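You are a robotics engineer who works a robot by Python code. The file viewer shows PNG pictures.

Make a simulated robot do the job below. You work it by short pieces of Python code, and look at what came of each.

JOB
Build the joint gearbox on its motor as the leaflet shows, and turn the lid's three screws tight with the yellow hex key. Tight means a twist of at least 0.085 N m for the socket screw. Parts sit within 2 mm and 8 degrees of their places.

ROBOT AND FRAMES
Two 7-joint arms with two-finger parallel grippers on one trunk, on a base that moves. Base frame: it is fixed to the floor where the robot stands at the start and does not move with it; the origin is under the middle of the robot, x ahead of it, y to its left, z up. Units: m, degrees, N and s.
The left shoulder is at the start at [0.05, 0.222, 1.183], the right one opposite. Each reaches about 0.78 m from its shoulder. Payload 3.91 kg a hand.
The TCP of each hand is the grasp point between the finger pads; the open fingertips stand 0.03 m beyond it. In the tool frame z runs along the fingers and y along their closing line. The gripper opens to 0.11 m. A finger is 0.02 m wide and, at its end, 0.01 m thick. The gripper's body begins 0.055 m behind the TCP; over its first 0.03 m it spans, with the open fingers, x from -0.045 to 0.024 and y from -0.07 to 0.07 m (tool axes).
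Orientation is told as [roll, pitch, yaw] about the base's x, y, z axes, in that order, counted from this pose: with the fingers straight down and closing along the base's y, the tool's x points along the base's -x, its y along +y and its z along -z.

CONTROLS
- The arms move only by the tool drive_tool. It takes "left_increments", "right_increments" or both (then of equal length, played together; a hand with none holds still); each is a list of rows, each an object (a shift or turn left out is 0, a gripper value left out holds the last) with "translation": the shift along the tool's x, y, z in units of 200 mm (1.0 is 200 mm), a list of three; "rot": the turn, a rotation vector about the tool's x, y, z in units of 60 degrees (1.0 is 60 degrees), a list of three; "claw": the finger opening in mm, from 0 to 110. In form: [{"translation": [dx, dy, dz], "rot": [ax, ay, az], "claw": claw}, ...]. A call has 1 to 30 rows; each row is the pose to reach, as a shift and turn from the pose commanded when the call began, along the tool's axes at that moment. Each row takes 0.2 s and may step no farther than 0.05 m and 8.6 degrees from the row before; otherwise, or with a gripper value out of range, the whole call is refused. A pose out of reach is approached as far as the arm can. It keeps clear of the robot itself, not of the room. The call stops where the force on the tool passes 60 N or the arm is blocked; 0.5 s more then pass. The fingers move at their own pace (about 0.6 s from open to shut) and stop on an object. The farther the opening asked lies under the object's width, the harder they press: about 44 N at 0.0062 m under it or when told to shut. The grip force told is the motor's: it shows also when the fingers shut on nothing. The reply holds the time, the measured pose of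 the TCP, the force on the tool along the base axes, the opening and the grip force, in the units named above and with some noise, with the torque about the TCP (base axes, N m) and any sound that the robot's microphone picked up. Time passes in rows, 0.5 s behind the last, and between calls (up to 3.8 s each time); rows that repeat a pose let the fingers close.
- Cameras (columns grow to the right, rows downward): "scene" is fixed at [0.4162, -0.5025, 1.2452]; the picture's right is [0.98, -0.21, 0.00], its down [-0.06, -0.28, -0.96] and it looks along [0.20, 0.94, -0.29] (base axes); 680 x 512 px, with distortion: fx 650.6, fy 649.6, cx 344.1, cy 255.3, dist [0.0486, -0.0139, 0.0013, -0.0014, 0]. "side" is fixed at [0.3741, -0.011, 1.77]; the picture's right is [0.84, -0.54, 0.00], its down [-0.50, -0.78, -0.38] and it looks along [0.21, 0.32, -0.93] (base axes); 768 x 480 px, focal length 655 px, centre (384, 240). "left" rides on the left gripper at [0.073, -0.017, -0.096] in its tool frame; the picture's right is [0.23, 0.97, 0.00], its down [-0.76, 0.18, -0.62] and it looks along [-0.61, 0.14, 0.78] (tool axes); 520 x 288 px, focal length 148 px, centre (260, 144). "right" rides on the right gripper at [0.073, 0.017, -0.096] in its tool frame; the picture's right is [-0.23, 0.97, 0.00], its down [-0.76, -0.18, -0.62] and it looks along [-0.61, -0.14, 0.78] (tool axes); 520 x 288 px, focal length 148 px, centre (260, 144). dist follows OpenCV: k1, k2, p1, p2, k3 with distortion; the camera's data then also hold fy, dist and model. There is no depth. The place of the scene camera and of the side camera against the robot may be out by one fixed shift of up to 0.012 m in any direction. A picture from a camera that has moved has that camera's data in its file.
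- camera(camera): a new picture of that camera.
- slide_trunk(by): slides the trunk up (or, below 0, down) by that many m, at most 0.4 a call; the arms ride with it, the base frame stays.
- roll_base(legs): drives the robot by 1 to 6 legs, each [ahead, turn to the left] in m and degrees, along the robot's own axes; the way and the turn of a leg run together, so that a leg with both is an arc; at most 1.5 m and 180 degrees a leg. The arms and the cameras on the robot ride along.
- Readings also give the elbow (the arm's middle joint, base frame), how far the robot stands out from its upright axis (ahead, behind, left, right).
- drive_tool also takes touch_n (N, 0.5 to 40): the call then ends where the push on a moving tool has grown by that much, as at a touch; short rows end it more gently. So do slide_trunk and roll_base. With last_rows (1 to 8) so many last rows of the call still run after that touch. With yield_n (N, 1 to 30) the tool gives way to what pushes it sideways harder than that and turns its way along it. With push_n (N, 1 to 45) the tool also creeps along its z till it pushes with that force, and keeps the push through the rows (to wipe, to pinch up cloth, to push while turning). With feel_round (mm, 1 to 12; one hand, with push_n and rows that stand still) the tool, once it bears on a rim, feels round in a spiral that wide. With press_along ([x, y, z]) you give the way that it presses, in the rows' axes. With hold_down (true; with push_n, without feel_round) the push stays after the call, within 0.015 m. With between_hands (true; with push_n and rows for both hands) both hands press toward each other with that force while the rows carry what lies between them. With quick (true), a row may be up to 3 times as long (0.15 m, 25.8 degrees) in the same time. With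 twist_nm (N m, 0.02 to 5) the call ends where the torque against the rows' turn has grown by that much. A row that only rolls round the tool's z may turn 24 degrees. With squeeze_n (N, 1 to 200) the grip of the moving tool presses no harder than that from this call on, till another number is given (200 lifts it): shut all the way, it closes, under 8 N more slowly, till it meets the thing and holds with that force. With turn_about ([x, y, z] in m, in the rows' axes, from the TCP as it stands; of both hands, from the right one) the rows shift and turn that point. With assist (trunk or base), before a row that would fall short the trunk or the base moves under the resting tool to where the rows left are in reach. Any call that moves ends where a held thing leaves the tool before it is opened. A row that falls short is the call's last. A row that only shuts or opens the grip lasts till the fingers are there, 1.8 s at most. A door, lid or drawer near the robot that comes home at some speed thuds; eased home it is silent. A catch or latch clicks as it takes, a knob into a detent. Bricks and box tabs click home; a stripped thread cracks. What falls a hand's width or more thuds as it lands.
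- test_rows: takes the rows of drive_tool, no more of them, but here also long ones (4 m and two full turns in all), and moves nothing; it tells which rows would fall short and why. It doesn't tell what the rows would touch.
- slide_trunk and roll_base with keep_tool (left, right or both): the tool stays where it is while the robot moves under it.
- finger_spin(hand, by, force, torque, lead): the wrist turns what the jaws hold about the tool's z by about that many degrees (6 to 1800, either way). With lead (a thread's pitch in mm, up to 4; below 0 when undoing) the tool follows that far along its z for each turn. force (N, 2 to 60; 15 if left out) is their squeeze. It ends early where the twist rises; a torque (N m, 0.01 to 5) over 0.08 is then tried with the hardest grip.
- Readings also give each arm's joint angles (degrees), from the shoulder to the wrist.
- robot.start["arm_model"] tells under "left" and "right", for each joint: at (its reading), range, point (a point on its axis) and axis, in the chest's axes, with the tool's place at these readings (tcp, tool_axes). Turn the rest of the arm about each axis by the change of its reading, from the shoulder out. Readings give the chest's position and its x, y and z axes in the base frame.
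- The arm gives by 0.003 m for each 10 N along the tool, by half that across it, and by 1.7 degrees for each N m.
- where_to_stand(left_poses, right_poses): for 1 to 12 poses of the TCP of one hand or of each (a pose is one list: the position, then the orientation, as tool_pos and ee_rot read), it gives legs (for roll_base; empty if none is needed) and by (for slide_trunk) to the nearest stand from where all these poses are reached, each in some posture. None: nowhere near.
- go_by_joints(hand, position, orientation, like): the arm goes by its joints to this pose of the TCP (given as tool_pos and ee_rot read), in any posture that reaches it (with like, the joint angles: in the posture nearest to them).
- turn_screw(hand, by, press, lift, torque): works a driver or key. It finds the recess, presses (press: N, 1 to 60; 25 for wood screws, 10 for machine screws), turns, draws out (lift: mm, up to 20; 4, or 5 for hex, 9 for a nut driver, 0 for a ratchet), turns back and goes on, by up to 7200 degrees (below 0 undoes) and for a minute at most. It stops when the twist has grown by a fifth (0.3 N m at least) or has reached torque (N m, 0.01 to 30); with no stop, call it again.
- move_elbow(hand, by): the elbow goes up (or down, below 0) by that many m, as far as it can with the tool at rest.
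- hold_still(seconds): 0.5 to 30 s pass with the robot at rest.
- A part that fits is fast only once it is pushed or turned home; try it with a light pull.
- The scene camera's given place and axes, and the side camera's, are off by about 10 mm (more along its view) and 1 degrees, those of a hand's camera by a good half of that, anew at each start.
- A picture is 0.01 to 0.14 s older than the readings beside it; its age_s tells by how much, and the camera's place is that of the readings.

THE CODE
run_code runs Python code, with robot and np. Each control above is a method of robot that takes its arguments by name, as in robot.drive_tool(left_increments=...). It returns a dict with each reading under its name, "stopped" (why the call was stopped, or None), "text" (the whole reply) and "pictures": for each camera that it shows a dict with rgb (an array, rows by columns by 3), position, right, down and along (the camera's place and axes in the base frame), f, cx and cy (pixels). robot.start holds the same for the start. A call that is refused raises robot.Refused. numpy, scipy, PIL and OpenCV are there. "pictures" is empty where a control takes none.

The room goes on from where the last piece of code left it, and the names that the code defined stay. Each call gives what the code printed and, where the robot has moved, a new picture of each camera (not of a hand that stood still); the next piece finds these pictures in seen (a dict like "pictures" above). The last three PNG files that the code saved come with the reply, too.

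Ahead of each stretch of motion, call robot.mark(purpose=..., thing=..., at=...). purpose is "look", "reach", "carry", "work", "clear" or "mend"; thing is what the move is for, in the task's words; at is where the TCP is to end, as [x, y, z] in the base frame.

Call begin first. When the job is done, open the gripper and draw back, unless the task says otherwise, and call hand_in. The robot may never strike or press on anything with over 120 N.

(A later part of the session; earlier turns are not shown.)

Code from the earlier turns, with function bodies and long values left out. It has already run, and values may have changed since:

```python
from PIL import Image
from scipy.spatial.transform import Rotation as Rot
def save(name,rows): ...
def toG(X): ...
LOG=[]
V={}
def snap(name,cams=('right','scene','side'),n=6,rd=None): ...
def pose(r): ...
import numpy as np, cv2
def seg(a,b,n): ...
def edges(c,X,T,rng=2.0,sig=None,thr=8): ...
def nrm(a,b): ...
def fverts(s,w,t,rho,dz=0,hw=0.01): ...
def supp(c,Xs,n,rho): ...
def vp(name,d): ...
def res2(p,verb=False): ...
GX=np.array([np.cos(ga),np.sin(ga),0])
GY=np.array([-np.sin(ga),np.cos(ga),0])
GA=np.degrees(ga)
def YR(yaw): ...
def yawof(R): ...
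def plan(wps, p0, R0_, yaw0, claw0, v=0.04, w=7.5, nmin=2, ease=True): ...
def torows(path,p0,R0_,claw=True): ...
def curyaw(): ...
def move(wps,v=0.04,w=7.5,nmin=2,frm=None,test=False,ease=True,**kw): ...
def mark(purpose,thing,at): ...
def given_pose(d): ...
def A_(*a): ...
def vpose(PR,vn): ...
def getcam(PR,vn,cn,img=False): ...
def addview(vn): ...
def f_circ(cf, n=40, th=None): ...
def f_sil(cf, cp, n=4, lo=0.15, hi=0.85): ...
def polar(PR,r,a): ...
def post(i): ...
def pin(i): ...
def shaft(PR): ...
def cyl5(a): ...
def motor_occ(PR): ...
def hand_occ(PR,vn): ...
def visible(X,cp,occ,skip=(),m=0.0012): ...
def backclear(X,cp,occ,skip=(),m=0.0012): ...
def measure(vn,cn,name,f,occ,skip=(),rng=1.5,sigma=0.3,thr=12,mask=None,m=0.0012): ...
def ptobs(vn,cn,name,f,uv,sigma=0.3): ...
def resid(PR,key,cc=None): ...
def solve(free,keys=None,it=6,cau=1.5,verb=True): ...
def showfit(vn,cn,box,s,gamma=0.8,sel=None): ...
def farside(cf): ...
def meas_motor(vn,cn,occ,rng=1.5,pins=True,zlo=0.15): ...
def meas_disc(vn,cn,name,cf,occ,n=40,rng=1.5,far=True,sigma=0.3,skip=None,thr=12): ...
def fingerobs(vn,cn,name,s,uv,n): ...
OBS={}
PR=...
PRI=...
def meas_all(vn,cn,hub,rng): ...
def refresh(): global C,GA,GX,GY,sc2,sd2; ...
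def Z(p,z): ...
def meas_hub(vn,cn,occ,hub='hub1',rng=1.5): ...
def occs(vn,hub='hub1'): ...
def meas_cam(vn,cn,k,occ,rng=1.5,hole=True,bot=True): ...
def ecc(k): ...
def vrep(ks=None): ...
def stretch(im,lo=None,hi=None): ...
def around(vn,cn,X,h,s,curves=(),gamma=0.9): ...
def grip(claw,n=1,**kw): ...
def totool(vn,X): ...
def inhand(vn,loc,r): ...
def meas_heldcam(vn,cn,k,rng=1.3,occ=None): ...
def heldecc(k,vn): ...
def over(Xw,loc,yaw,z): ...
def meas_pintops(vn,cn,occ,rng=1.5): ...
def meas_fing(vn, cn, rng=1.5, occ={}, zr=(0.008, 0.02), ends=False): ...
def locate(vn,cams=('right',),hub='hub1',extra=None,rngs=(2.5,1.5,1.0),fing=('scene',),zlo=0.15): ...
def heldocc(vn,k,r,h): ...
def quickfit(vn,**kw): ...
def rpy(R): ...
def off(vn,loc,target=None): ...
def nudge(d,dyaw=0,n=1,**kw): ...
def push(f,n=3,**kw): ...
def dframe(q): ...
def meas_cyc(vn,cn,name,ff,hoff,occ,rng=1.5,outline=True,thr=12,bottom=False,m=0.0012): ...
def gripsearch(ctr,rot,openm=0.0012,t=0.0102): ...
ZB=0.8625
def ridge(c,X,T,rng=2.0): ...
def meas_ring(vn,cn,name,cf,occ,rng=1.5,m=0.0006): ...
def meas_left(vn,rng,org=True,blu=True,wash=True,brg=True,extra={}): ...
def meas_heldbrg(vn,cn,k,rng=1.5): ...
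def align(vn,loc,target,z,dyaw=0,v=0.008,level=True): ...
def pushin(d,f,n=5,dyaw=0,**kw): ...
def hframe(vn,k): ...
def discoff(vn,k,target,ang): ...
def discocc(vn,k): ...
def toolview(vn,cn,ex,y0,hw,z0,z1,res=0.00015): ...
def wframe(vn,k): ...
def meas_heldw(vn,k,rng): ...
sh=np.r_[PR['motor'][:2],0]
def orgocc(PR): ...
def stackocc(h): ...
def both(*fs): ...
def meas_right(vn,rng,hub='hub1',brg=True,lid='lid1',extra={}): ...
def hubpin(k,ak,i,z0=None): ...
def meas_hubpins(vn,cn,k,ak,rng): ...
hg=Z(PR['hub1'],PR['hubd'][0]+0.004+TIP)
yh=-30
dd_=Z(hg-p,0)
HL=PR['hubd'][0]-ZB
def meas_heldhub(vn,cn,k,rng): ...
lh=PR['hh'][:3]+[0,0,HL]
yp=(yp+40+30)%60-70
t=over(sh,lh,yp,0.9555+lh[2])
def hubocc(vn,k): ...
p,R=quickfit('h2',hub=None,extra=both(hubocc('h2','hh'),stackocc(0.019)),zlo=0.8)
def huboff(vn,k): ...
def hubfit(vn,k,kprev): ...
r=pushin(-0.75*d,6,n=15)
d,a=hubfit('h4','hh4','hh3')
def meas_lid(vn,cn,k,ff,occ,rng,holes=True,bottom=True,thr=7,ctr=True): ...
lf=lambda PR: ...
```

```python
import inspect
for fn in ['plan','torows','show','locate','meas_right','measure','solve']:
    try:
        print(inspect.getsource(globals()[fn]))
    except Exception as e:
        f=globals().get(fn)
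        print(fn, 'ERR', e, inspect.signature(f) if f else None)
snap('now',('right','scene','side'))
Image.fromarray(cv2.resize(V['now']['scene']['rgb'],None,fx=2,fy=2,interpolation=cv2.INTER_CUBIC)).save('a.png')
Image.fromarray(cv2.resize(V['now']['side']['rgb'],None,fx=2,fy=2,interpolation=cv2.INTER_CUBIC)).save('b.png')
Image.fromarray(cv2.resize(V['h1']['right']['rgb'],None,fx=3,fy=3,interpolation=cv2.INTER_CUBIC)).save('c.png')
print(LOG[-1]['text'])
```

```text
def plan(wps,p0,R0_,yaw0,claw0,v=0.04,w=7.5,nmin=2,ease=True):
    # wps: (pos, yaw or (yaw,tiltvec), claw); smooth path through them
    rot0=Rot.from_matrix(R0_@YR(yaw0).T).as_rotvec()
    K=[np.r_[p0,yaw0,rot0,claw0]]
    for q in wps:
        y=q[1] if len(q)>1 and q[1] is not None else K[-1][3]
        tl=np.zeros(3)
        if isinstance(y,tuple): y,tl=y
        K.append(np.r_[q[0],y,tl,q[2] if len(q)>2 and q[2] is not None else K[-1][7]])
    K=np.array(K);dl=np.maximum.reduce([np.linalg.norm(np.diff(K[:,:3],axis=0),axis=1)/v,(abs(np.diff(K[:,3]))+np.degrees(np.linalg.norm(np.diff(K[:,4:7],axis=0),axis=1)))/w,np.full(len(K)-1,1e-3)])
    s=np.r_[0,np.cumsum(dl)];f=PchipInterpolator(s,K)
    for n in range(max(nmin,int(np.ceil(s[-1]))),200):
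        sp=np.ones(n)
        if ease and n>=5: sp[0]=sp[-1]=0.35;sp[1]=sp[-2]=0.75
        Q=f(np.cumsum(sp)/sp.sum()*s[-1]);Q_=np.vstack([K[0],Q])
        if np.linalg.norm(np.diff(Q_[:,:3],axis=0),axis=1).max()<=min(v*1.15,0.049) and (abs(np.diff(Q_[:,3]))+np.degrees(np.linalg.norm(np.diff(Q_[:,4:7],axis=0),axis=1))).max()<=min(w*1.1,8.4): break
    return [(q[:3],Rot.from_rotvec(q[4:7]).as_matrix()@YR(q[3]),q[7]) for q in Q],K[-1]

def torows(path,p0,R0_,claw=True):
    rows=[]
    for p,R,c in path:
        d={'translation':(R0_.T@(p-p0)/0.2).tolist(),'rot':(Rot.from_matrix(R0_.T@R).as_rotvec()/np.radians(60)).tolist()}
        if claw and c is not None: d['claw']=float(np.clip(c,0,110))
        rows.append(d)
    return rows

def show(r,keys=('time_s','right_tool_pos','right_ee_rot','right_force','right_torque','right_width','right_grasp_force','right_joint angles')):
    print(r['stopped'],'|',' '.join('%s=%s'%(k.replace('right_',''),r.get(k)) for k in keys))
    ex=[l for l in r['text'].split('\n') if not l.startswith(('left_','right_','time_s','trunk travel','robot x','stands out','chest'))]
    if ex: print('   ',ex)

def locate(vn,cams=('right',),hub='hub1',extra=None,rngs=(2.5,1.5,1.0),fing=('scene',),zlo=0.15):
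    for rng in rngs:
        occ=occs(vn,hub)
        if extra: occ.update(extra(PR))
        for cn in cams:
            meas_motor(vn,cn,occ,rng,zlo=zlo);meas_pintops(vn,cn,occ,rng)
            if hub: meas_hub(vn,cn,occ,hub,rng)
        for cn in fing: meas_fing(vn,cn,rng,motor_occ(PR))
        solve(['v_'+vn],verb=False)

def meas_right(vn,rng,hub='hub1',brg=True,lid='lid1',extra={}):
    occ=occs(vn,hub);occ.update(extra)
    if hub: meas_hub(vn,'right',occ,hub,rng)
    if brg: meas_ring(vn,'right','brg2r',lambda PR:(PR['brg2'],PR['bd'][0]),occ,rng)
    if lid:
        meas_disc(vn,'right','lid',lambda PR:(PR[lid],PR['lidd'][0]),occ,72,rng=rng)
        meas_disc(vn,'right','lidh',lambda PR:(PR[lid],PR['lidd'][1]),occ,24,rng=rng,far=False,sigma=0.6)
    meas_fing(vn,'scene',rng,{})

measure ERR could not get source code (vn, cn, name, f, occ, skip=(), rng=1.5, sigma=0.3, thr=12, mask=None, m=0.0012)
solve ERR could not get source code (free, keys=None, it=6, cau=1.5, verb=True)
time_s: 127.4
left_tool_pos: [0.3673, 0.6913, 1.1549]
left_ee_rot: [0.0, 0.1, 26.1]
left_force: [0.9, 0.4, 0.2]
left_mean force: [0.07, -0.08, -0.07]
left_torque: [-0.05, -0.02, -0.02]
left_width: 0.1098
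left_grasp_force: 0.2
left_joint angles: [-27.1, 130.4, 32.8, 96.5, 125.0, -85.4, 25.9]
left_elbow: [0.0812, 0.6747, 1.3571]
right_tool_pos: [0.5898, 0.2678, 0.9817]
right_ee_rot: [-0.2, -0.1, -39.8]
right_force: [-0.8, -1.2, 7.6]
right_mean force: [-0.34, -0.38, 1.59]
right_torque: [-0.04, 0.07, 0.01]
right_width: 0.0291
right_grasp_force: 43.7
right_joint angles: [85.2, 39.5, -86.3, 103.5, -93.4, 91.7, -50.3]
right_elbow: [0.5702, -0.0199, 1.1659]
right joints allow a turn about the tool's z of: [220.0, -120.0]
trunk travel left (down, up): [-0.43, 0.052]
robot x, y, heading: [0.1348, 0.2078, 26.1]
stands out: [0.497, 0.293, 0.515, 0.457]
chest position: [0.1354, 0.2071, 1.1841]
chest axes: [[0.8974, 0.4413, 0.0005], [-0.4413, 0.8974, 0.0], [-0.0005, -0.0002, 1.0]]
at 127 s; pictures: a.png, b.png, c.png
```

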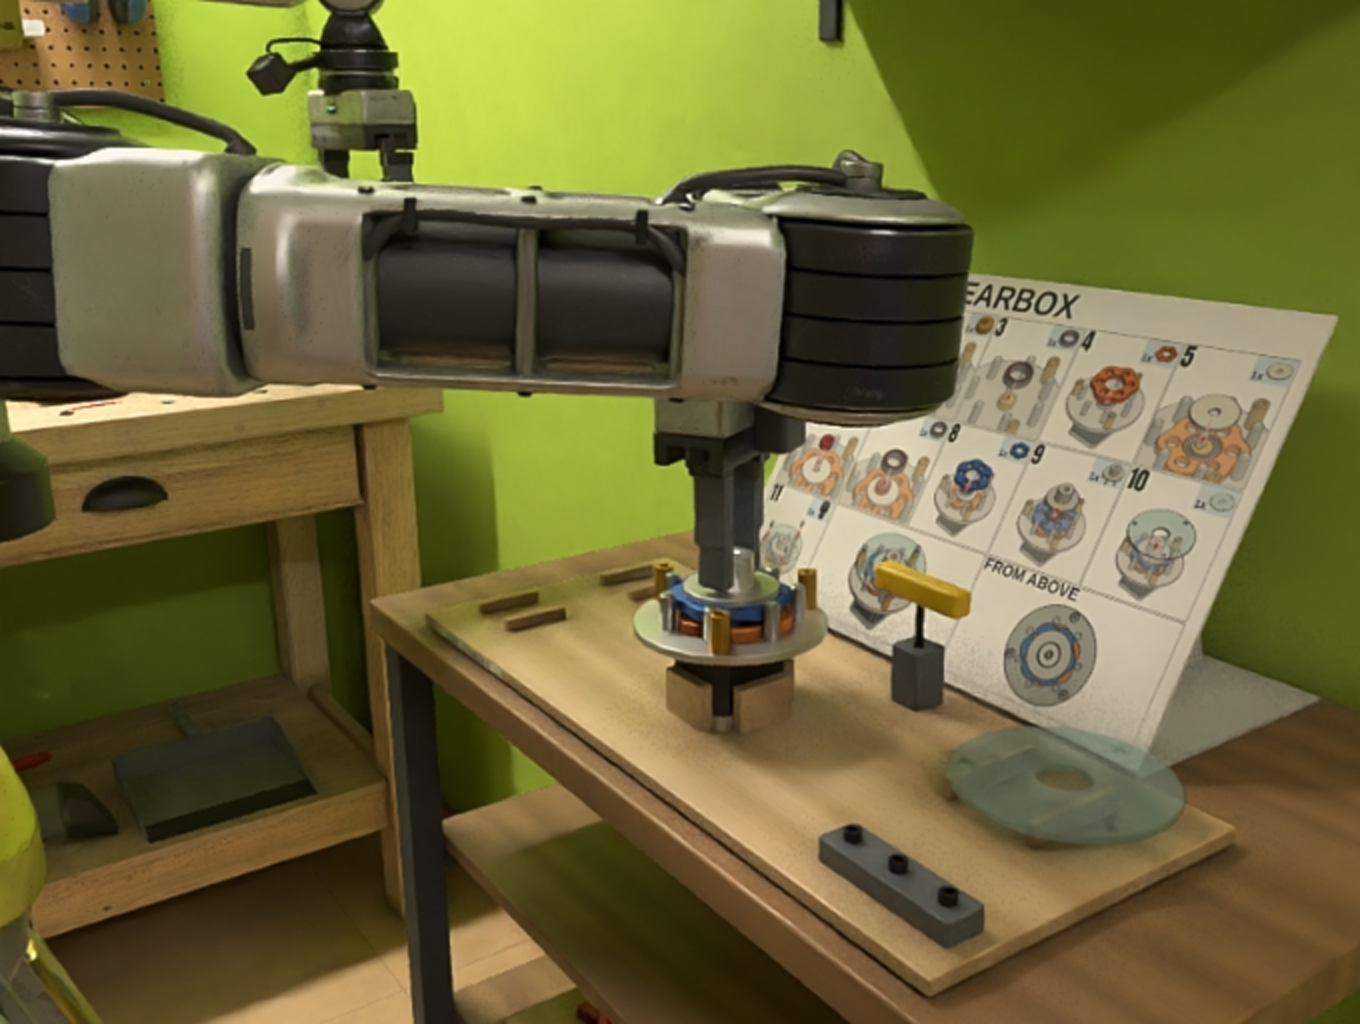

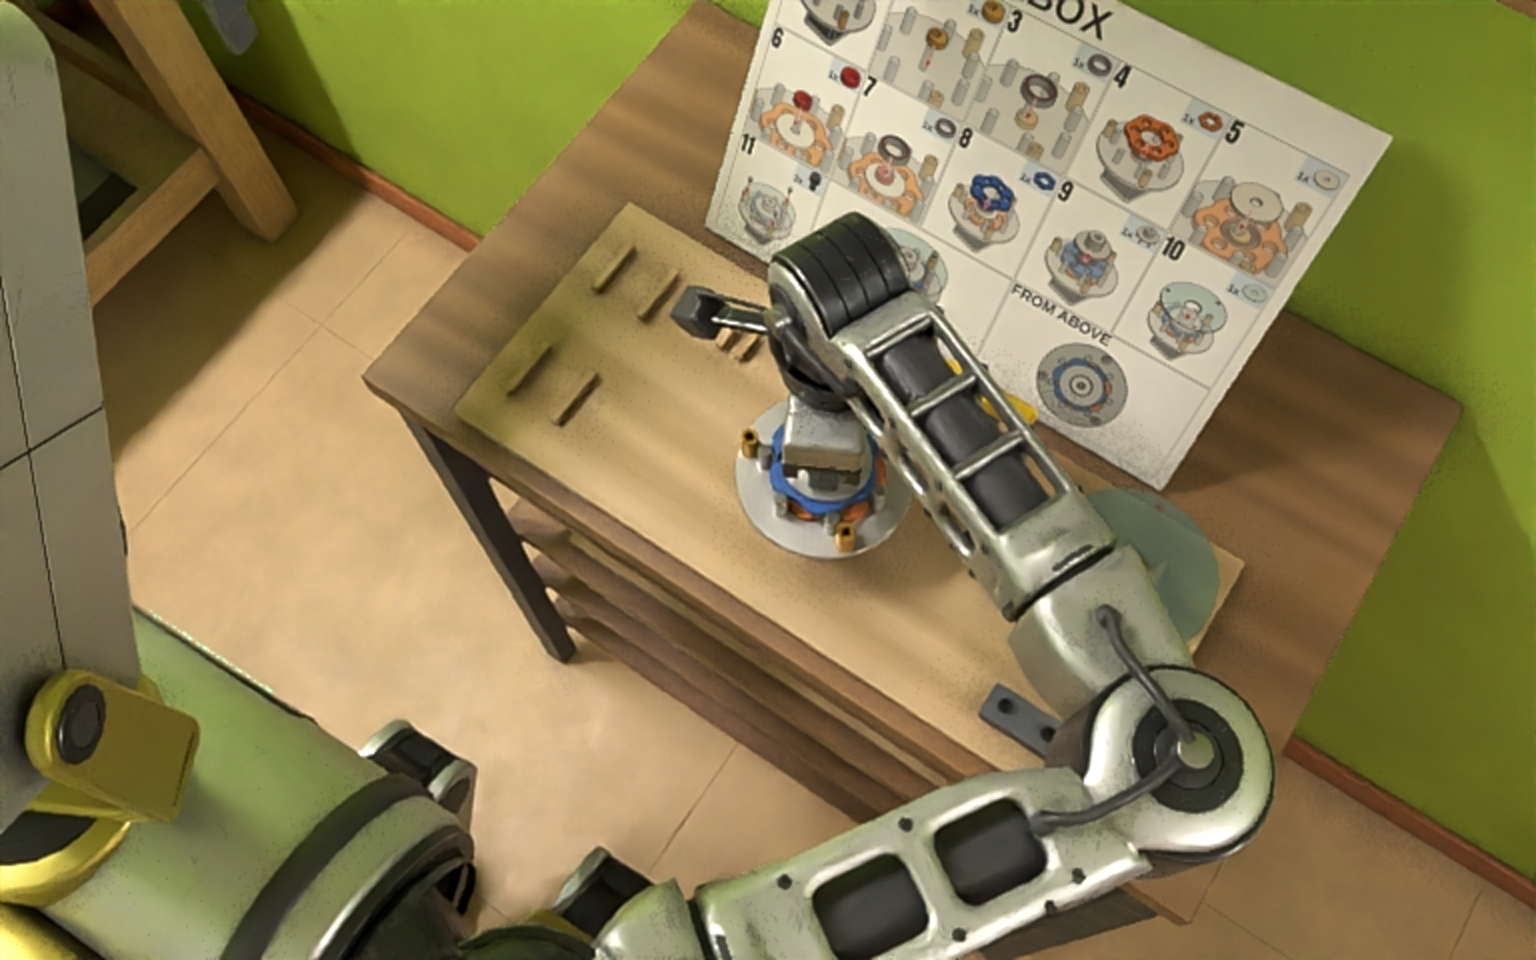

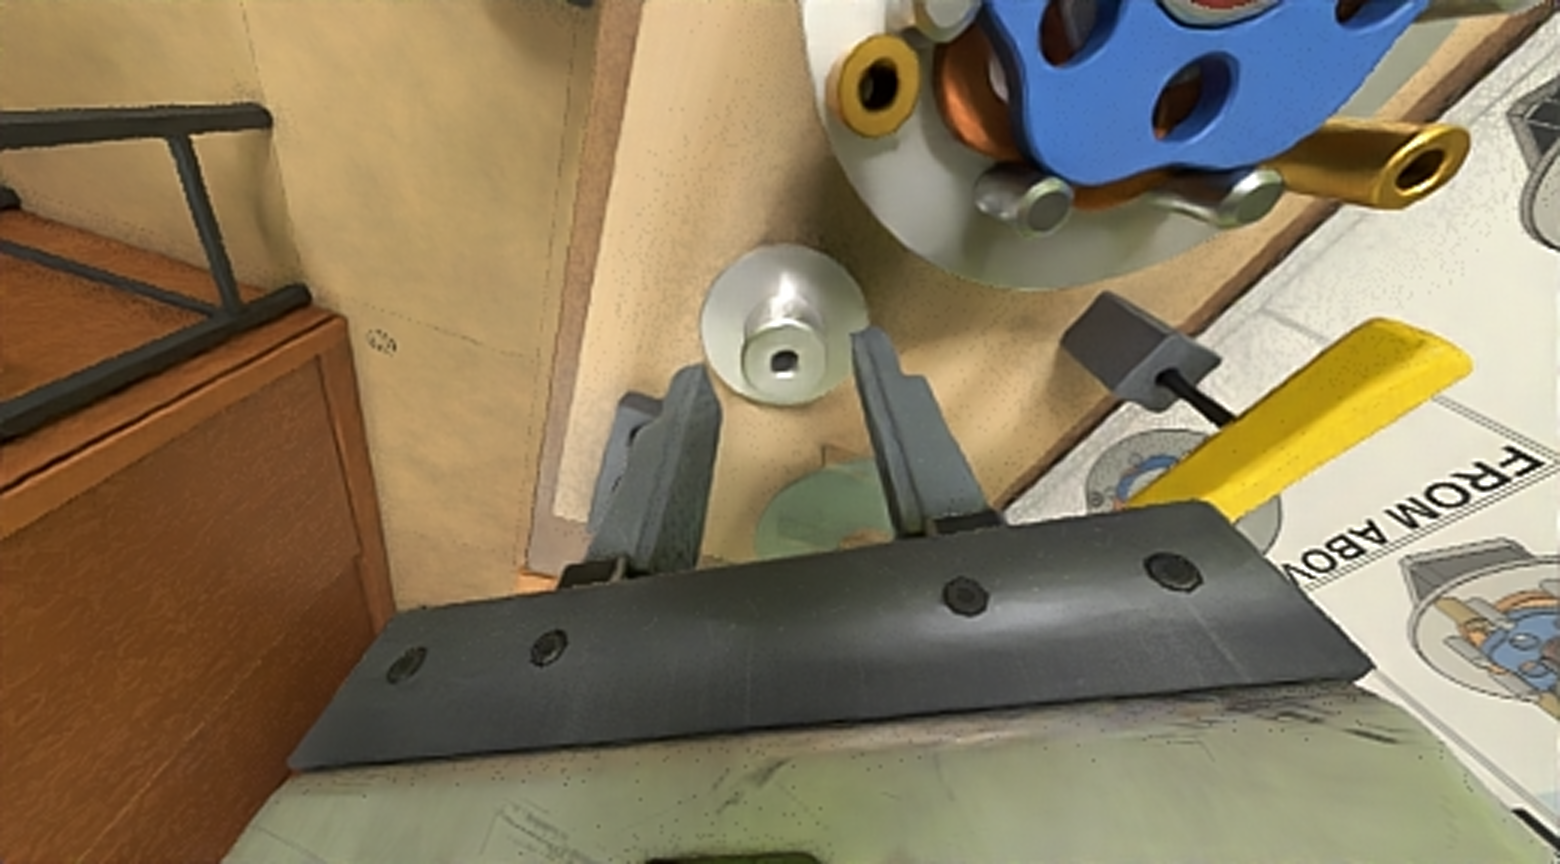

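```python
p,R=pose(LOG[-1])
mark('clear','hub',p+[0,0,0.03])
grip(39)
p,R=pose(LOG[-1])
LLOC=np.array([0,-0.0372])
tgt=over(PR['lid1'],LLOC,-30,0.9086+0.014)
print(tgt,toG(tgt))
mark('reach','lid',Z(tgt,0.9086))
mid=p+(tgt-p)*0.6;mid[2]=1.012
r=move([(Z(p,1.004),-39.6,39),(Z(p+(tgt-p)*0.08,1.016),-39,42),(mid,-33,58),(Z(tgt+(p-tgt)*0.04,0.965),-30,62),(tgt,-30,62)],frm=(p-[0,0,0.0006],R))
snap('l1');addview('l1')
Image.fromarray(cv2.resize(V['l1']['right']['rgb'],None,fx=3,fy=3,interpolation=cv2.INTER_CUBIC)).save('a.png')
```

```text
None | time_s=128.4 tool_pos=[0.5898, 0.2679, 0.9817] ee_rot=[-0.3, -0.2, -39.8] force=[-0.3, 0.7, 0.6] torque=[0.02, 0.02, 0.02] width=0.0394 grasp_force=0.1 joint angles=[85.2, 39.5, -86.3, 103.6, -93.4, 91.8, -50.2]
    ["right joints allow a turn about the tool's z of: [220.0, -120.0]"]
[0.7607 0.1345 0.9226] [0.1889 0.104  0.9226]
None | time_s=130.8 tool_pos=[0.761, 0.1352, 0.9214] ee_rot=[0.4, -0.1, -29.7] force=[0.7, 0.5, 0.0] torque=[-0.02, 0.02, 0.0] width=0.062 grasp_force=0.1 joint angles=[78.6, 49.0, -85.5, 71.7, -95.8, 83.5, -101.3]
    ["right joints allow a turn about the tool's z of: [270.0, -70.0]"]
at 131 s; pictures: scene, right, side, a.png
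```

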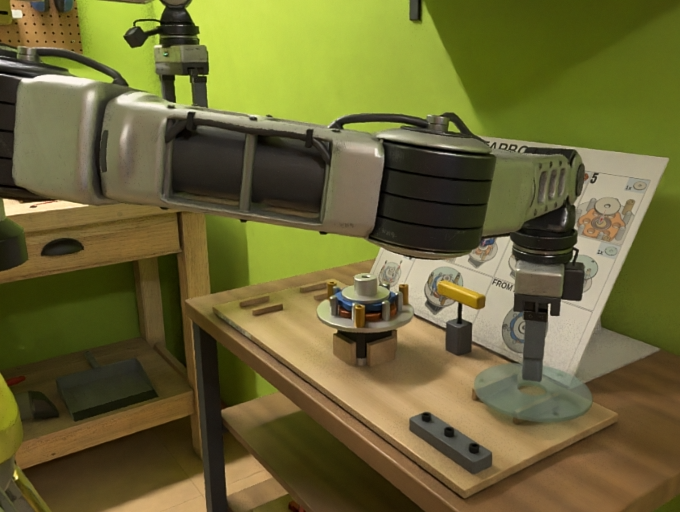

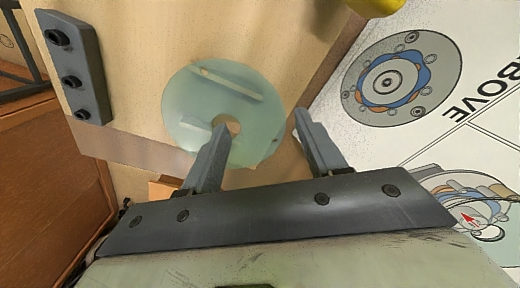

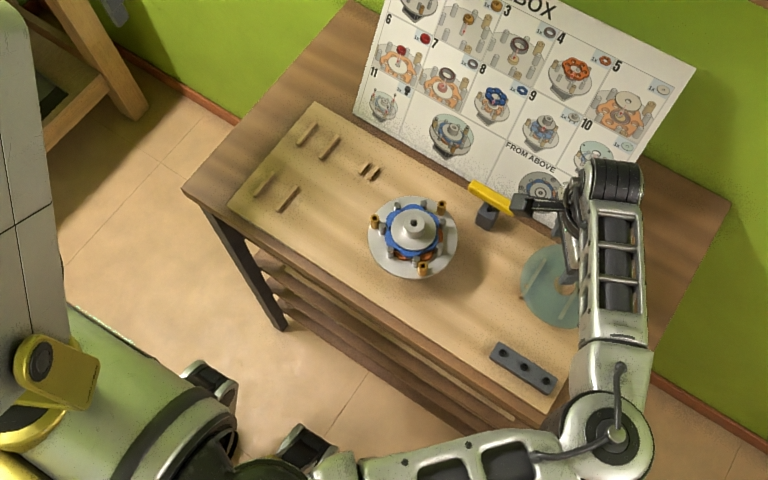

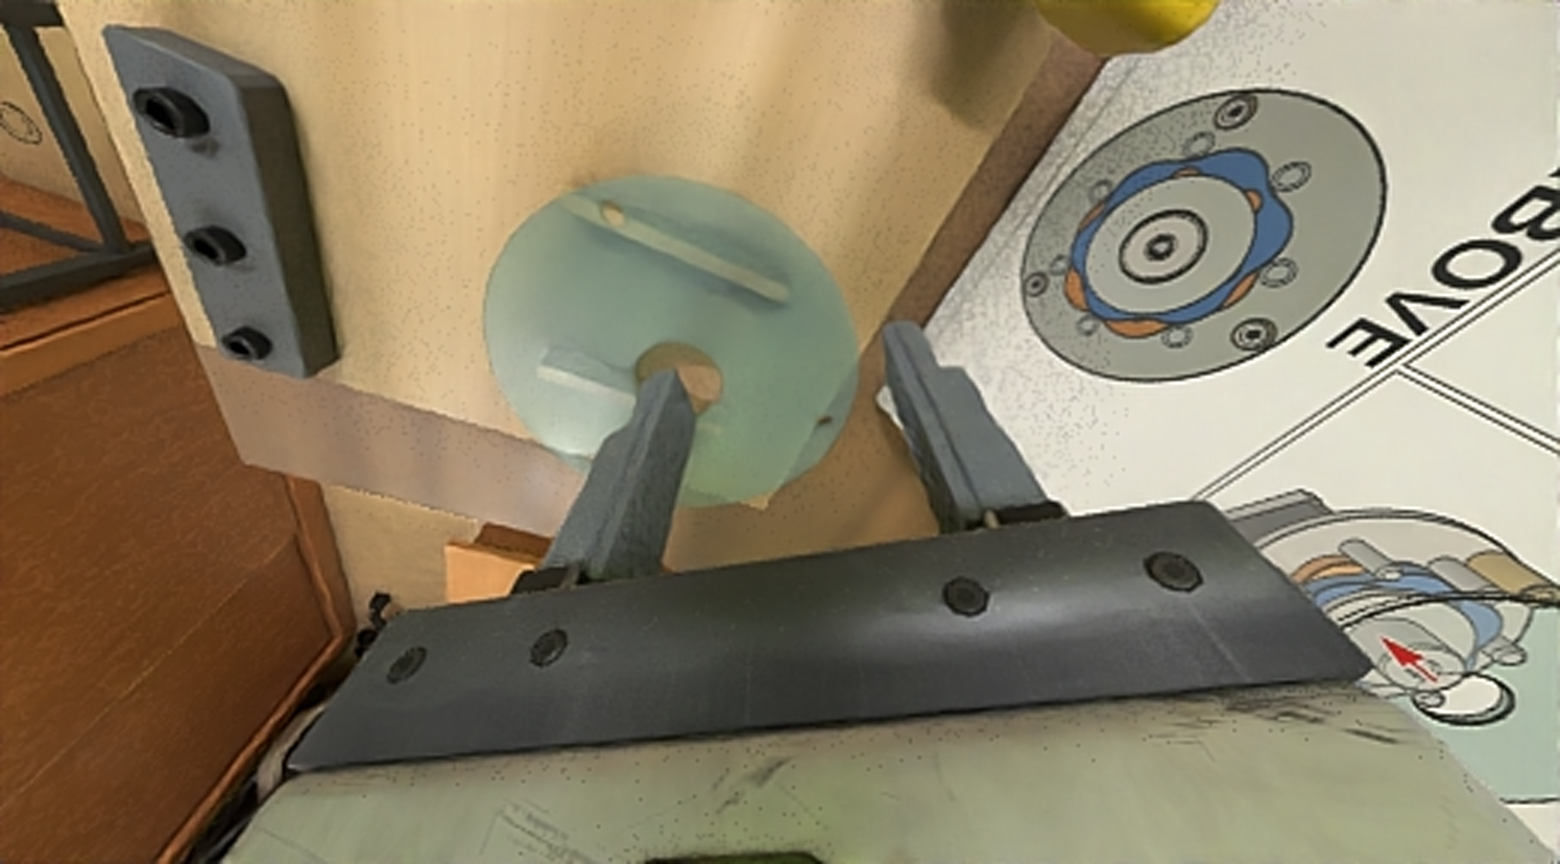

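```python
vn='l1'
for rng in (3,2,1.2):
    occ=occs(vn,None)
    meas_lid(vn,'right','lid',lf,occ,rng)
    meas_fing(vn,'scene',rng,{})
    solve(['v_'+vn],verb=False)
vrep([vn]);print(totool(vn,PR['lid1']),rpy(vpose(PR,vn)[1]),vpose(PR,vn)[0])
save('a.png',[[showfit(vn,'right',(140,40,320,190),6)]])
save('b.png',[[showfit(vn,'scene',(460,290,610,440),7)]])
```

```text
l1 fit-reading [-1.5   0.82  1.19] fit-given [-1.02  0.07  2.99] rot [ 0.03 -0.03 -0.05]
[-0.0016 -0.0382  0.0413] [  0.26  -0.05 -29.77] [0.7595 0.136  0.9226]
at 131 s; pictures: a.png, b.png
```

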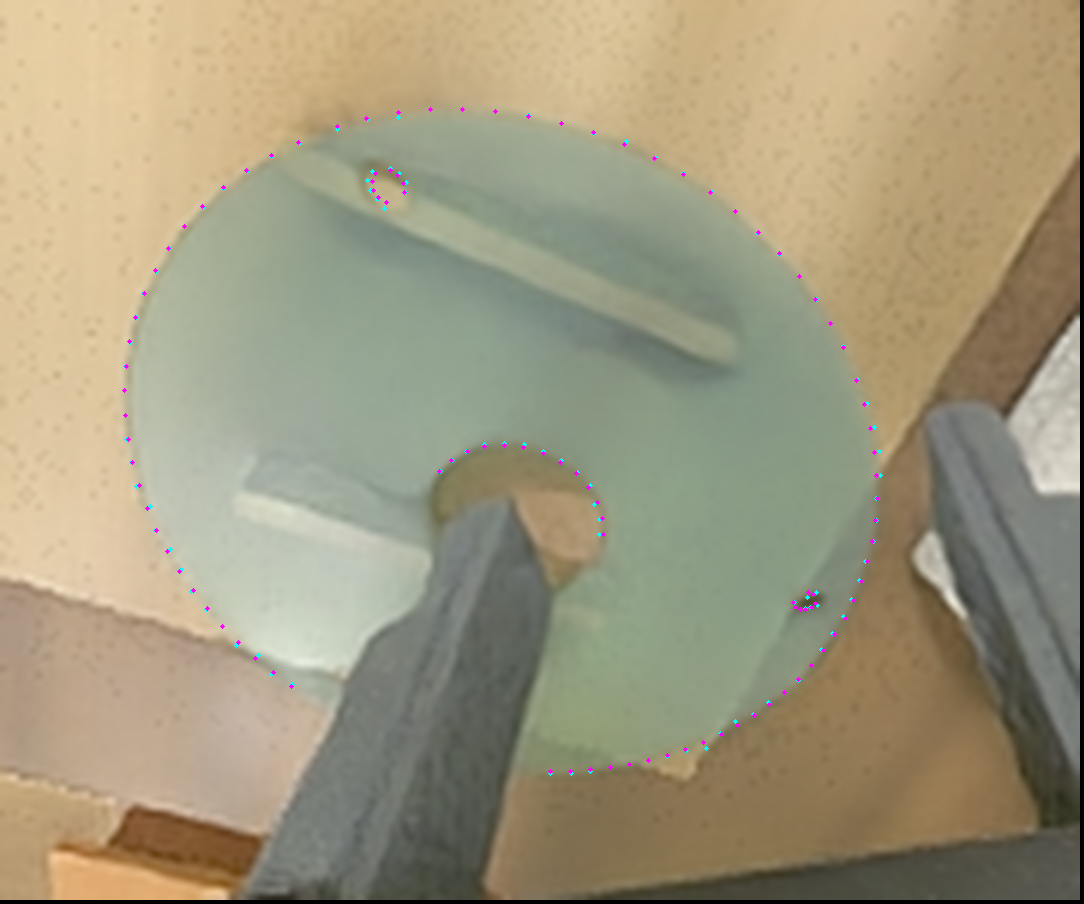

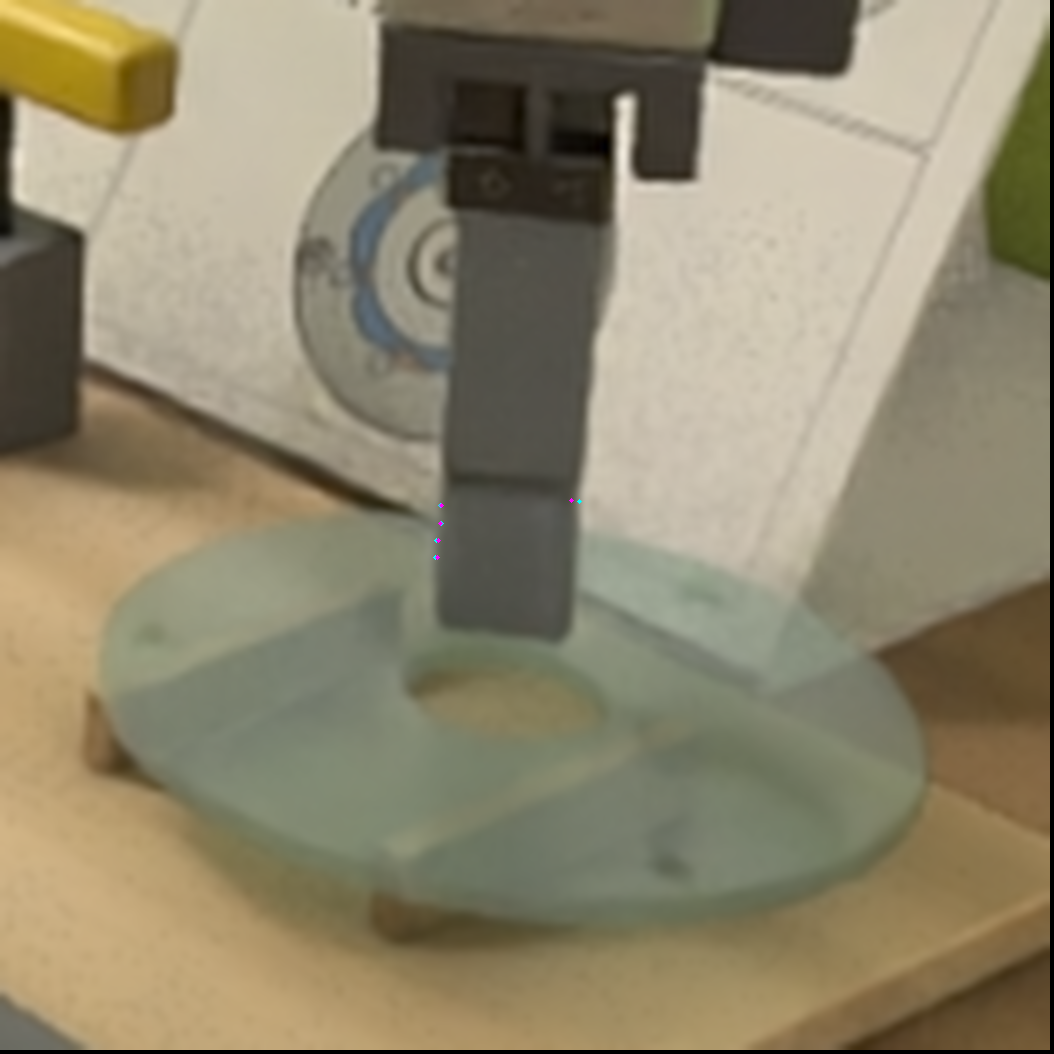

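```python
p,R=vpose(PR,vn);w=V[vn]['r']['right_width']
def ftip(p,R,w,s): 
    y0=s*(w/2+PR['fing'][0]/2);y1=y0+s*0.0096
    return p+np.array([[-.01,y0,.03],[.01,y0,.03],[.01,y1,.03],[-.01,y1,.03],[-.01,y0,.03]])@R.T
def circ(c,r,A=np.eye(3),n=60):
    t=np.linspace(0,2*np.pi,n);return np.array(c)+np.c_[r*np.cos(t),r*np.sin(t),0*t]@A.T
cur=[ftip(p,R,w,-1),ftip(p,R,w,1),circ(PR['lid1'],.063),circ(PR['lid1'],.0154)]
save('a.png',[[around(vn,'scene',PR['lid1']+[0,0,.01],65,8,cur)]])
save('b.png',[[around(vn,'right',PR['lid1']+[0.01,0.02,.01],85,6,cur)]])
```

```text
at 131 s; pictures: a.png, b.png
```

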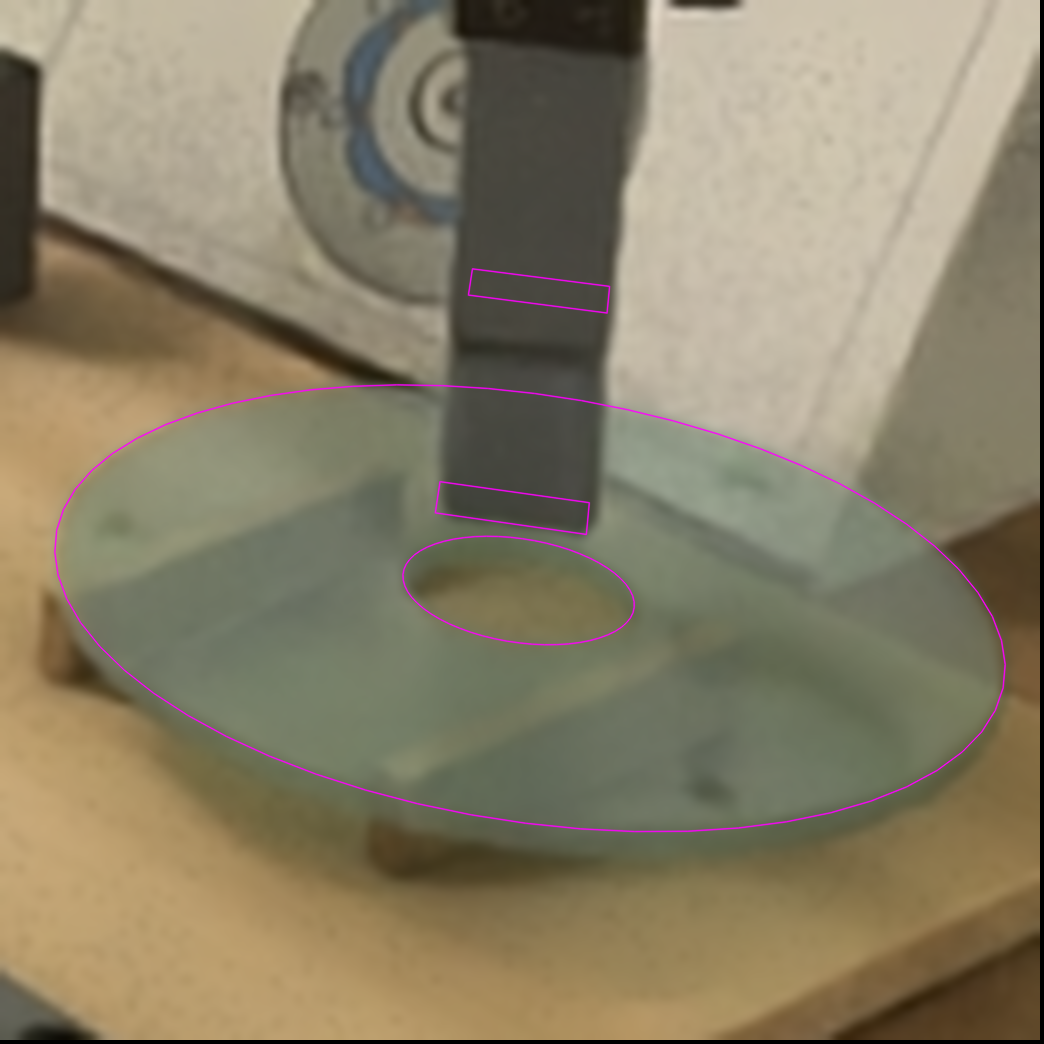

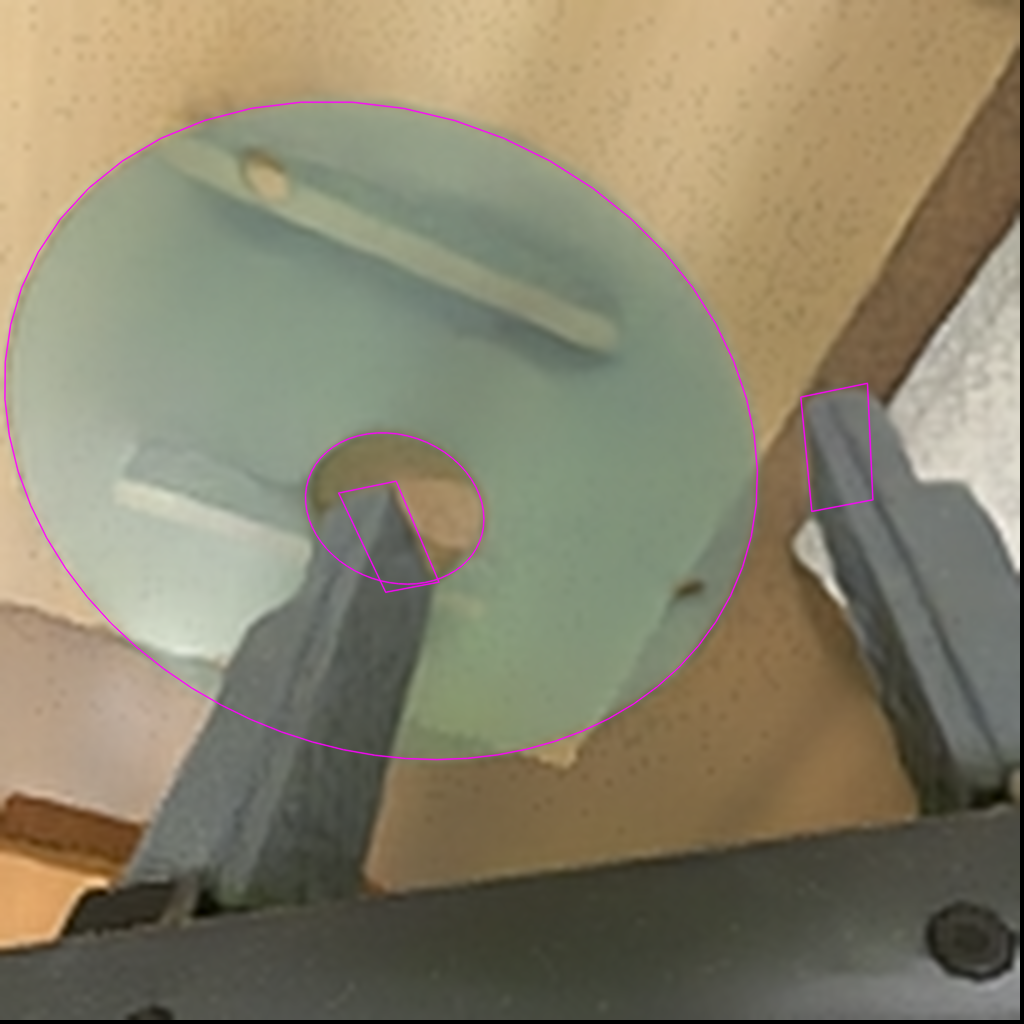

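```python
p,R=vpose(PR,'l1')
d=R@np.array([-0.0012,-0.0009,0]);d[2]=-0.0138
r=nudge(d,n=2)
vn='l2';snap(vn,('right','scene'));addview(vn)
for rng in (3,2,1.2):
    occ=occs(vn,None)
    meas_lid(vn,'right','lid',lf,occ,rng)
    solve(['v_'+vn],verb=False)
vrep([vn]);print(totool(vn,PR['lid1']),rpy(vpose(PR,vn)[1]),vpose(PR,vn)[0])
p,R=vpose(PR,vn);w=V[vn]['r']['right_width']
cur=[ftip(p,R,w,-1),ftip(p,R,w,1),circ(PR['lid1'],.063),circ(PR['lid1'],.0154)]
save('a.png',[[around(vn,'scene',PR['lid1']+[0,0,.01],65,8,cur)]])
save('b.png',[[around(vn,'right',PR['lid1']+[0.01,0.02,.01],85,6,cur)]])
```

```text
None | time_s=131.7 tool_pos=[0.7628, 0.1337, 0.9067] ee_rot=[0.4, -0.1, -29.8] force=[-0.2, 0.6, 0.0] torque=[0.01, -0.02, 0.02] width=0.062 grasp_force=0.0 joint angles=[77.2, 48.4, -85.8, 70.1, -96.2, 81.8, -102.1]
    ["right joints allow a turn about the tool's z of: [270.0, -70.0]"]
Traceback (most recent call last):
  File "code75", line 7, in <module>
    meas_lid(vn,'right','lid',lf,occ,rng)
    ~~~~~~~~^^^^^^^^^^^^^^^^^^^^^^^^^^^^^
  File "code68", line 5, in meas_lid
    measure(vn,cn,k+'o',f_circ(cf,90),occ,(),rng,0.3,thr,mask=fs)
    ~~~~~~~^^^^^^^^^^^^^^^^^^^^^^^^^^^^^^^^^^^^^^^^^^^^^^^^^^^^^^
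  File "code74", line 6, in circ
    t=np.linspace(0,2*np.pi,n);return np.array(c)+np.c_[r*np.cos(t),r*np.sin(t),0*t]@A.T
TypeError: only integer scalar arrays can be converted to a scalar index
at 132 s; pictures: scene, right, side
```

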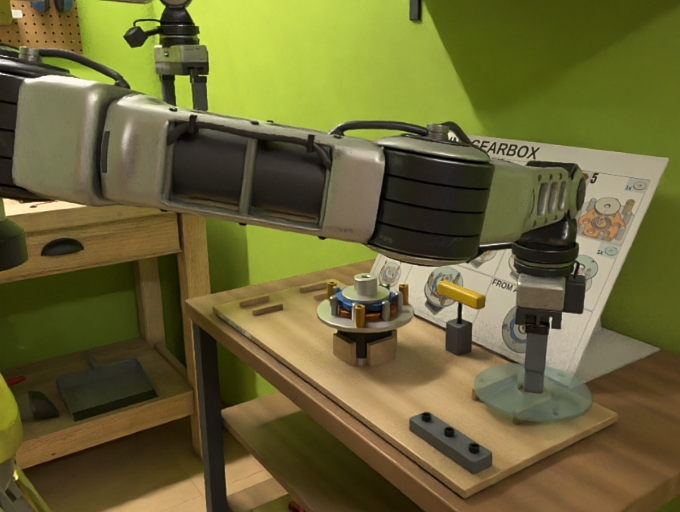

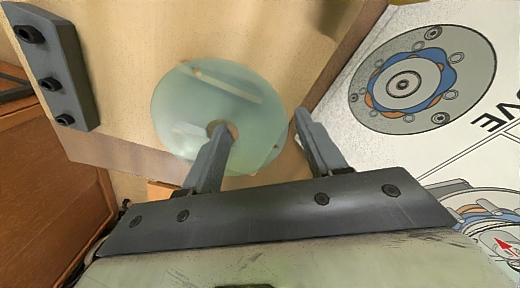

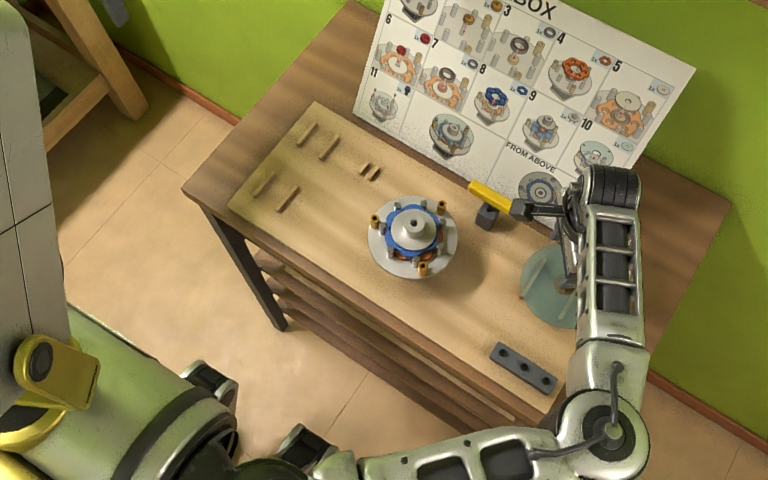

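```python
import dis,types
ring=circ
def uses(co,name):
    return name in co.co_names or any(uses(c,name) for c in co.co_consts if isinstance(c,types.CodeType))
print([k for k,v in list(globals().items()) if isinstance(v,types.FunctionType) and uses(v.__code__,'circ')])
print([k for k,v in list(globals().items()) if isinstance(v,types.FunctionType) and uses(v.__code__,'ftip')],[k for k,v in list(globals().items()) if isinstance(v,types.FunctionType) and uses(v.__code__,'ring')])
dis.dis(f_circ)
import linecache
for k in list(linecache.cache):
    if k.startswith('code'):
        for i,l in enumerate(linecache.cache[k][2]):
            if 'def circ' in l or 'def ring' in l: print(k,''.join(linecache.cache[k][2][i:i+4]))
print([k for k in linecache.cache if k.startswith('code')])
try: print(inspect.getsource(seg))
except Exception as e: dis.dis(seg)
```

```text
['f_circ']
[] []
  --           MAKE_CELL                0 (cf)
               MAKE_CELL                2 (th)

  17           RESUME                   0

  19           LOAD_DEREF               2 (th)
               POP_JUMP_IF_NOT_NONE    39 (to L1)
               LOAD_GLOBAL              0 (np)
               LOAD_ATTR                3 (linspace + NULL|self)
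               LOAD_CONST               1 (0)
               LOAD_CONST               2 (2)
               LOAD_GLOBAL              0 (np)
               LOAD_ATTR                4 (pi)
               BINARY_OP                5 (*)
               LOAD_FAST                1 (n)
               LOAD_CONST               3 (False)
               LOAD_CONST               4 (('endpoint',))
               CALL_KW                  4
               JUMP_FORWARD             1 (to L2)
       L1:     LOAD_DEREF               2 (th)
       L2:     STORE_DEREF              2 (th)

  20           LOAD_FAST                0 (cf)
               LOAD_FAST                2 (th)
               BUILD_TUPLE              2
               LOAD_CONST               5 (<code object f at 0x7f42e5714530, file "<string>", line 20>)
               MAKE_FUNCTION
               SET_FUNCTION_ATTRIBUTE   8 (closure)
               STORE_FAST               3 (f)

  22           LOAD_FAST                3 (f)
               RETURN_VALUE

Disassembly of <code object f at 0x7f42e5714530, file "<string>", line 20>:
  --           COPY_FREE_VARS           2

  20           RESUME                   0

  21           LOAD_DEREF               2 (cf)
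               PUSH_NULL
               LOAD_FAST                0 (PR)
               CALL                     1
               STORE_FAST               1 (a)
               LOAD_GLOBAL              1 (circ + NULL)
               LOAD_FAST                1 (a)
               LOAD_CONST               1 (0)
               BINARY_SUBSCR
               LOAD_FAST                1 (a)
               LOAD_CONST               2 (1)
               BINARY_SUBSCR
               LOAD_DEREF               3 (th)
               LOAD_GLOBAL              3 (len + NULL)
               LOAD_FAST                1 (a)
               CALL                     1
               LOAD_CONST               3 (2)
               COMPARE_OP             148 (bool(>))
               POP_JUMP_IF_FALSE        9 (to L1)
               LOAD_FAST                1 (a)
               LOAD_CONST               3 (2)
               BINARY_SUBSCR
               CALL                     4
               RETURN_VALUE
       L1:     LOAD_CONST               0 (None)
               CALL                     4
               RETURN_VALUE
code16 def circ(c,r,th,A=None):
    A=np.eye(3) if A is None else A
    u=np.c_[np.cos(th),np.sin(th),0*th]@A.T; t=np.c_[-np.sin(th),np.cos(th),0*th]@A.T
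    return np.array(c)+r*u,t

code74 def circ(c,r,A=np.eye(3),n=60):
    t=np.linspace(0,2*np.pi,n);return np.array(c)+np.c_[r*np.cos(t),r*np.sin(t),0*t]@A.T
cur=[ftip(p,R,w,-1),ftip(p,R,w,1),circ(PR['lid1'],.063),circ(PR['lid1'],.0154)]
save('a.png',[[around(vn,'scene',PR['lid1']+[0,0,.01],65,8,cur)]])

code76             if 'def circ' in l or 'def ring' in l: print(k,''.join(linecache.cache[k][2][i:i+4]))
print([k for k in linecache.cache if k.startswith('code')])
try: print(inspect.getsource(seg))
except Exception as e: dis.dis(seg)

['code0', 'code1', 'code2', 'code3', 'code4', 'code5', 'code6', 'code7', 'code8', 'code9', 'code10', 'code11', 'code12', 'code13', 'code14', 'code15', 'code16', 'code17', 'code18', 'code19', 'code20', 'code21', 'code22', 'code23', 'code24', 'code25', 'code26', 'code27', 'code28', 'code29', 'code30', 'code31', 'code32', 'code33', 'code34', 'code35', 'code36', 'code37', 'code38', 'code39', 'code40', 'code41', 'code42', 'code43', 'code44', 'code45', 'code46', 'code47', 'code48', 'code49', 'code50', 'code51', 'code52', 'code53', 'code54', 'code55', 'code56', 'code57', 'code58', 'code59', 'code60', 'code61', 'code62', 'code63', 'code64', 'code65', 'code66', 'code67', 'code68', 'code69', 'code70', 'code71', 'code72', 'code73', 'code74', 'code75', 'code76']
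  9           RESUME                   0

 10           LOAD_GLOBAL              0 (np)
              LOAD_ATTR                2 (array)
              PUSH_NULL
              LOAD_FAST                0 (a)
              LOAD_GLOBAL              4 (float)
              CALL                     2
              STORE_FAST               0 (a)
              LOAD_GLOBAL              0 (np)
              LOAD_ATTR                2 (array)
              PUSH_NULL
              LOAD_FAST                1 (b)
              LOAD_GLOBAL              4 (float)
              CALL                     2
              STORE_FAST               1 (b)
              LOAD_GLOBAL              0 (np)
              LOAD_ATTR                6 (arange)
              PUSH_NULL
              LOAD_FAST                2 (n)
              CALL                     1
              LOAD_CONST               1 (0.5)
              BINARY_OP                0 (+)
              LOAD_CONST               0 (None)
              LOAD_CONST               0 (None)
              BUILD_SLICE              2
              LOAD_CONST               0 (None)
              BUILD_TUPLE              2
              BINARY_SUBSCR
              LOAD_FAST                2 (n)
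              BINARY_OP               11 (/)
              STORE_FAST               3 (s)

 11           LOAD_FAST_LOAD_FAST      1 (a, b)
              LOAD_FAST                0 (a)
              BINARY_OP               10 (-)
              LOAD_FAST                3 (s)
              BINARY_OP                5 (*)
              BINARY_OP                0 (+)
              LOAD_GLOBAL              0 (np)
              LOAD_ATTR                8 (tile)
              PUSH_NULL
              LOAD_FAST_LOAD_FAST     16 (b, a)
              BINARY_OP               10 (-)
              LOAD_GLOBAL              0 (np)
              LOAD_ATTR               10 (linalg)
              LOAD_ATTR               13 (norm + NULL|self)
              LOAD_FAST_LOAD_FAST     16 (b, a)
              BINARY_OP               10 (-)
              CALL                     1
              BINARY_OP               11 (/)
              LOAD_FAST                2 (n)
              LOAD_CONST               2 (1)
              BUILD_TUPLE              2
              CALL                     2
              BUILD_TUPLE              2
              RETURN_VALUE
at 132 s; pictures: none, as the robot has not moved
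```

```python
def circ(c,r,th,A=None):
    A=np.eye(3) if A is None else A
    u=np.c_[np.cos(th),np.sin(th),0*th]@A.T; t=np.c_[-np.sin(th),np.cos(th),0*th]@A.T
    return np.array(c)+r*u,t
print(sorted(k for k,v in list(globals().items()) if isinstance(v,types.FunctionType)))
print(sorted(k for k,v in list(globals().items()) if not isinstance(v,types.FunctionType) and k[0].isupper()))
vn='l2'
for rng in (3,2,1.2):
    occ=occs(vn,None)
    meas_lid(vn,'right','lid',lf,occ,rng)
    solve(['v_'+vn],verb=False)
vrep([vn]);print(totool(vn,PR['lid1']),rpy(vpose(PR,vn)[1]),vpose(PR,vn)[0])
p,R=vpose(PR,vn);w=V[vn]['r']['right_width']
cur=[ftip(p,R,w,-1),ftip(p,R,w,1),ring(PR['lid1'],.063),ring(PR['lid1'],.0154)]
save('a.png',[[around(vn,'scene',PR['lid1']+[0,0,.01],65,8,cur)]])
save('b.png',[[around(vn,'right',PR['lid1']+[0.01,0.02,.01],85,6,cur)]])
```

```text
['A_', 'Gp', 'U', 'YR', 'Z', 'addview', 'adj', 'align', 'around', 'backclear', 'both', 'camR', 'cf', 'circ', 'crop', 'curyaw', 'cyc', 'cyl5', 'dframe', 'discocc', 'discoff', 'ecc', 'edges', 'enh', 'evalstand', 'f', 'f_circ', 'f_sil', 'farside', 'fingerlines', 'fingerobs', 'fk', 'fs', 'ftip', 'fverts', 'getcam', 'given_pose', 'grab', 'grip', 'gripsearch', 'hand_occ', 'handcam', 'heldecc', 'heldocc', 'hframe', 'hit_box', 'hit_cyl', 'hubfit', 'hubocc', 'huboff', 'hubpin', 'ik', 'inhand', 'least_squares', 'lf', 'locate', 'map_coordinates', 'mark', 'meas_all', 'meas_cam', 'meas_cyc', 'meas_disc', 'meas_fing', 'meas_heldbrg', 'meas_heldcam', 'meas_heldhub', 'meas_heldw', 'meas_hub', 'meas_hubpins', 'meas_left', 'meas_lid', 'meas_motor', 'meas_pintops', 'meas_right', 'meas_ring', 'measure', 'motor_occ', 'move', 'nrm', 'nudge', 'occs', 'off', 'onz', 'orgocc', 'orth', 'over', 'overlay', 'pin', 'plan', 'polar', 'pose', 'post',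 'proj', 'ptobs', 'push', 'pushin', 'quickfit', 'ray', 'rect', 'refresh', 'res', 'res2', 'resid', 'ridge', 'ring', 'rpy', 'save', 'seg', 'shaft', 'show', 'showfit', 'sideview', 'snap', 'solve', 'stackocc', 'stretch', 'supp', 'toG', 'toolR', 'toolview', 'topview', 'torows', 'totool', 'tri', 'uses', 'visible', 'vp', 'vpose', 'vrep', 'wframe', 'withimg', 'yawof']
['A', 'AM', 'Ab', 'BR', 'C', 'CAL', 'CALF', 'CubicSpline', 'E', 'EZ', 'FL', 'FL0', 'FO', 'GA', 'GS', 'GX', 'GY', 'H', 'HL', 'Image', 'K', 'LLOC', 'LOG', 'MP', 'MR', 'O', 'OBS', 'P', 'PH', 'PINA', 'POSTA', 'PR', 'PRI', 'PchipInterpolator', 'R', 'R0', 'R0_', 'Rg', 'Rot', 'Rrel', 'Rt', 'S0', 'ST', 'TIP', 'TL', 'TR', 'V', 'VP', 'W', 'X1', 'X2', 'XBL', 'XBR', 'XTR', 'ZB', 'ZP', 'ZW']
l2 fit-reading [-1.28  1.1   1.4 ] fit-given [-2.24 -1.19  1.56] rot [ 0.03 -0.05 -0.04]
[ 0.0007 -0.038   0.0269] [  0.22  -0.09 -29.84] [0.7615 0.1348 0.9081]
at 132 s; pictures: a.png, b.png
```

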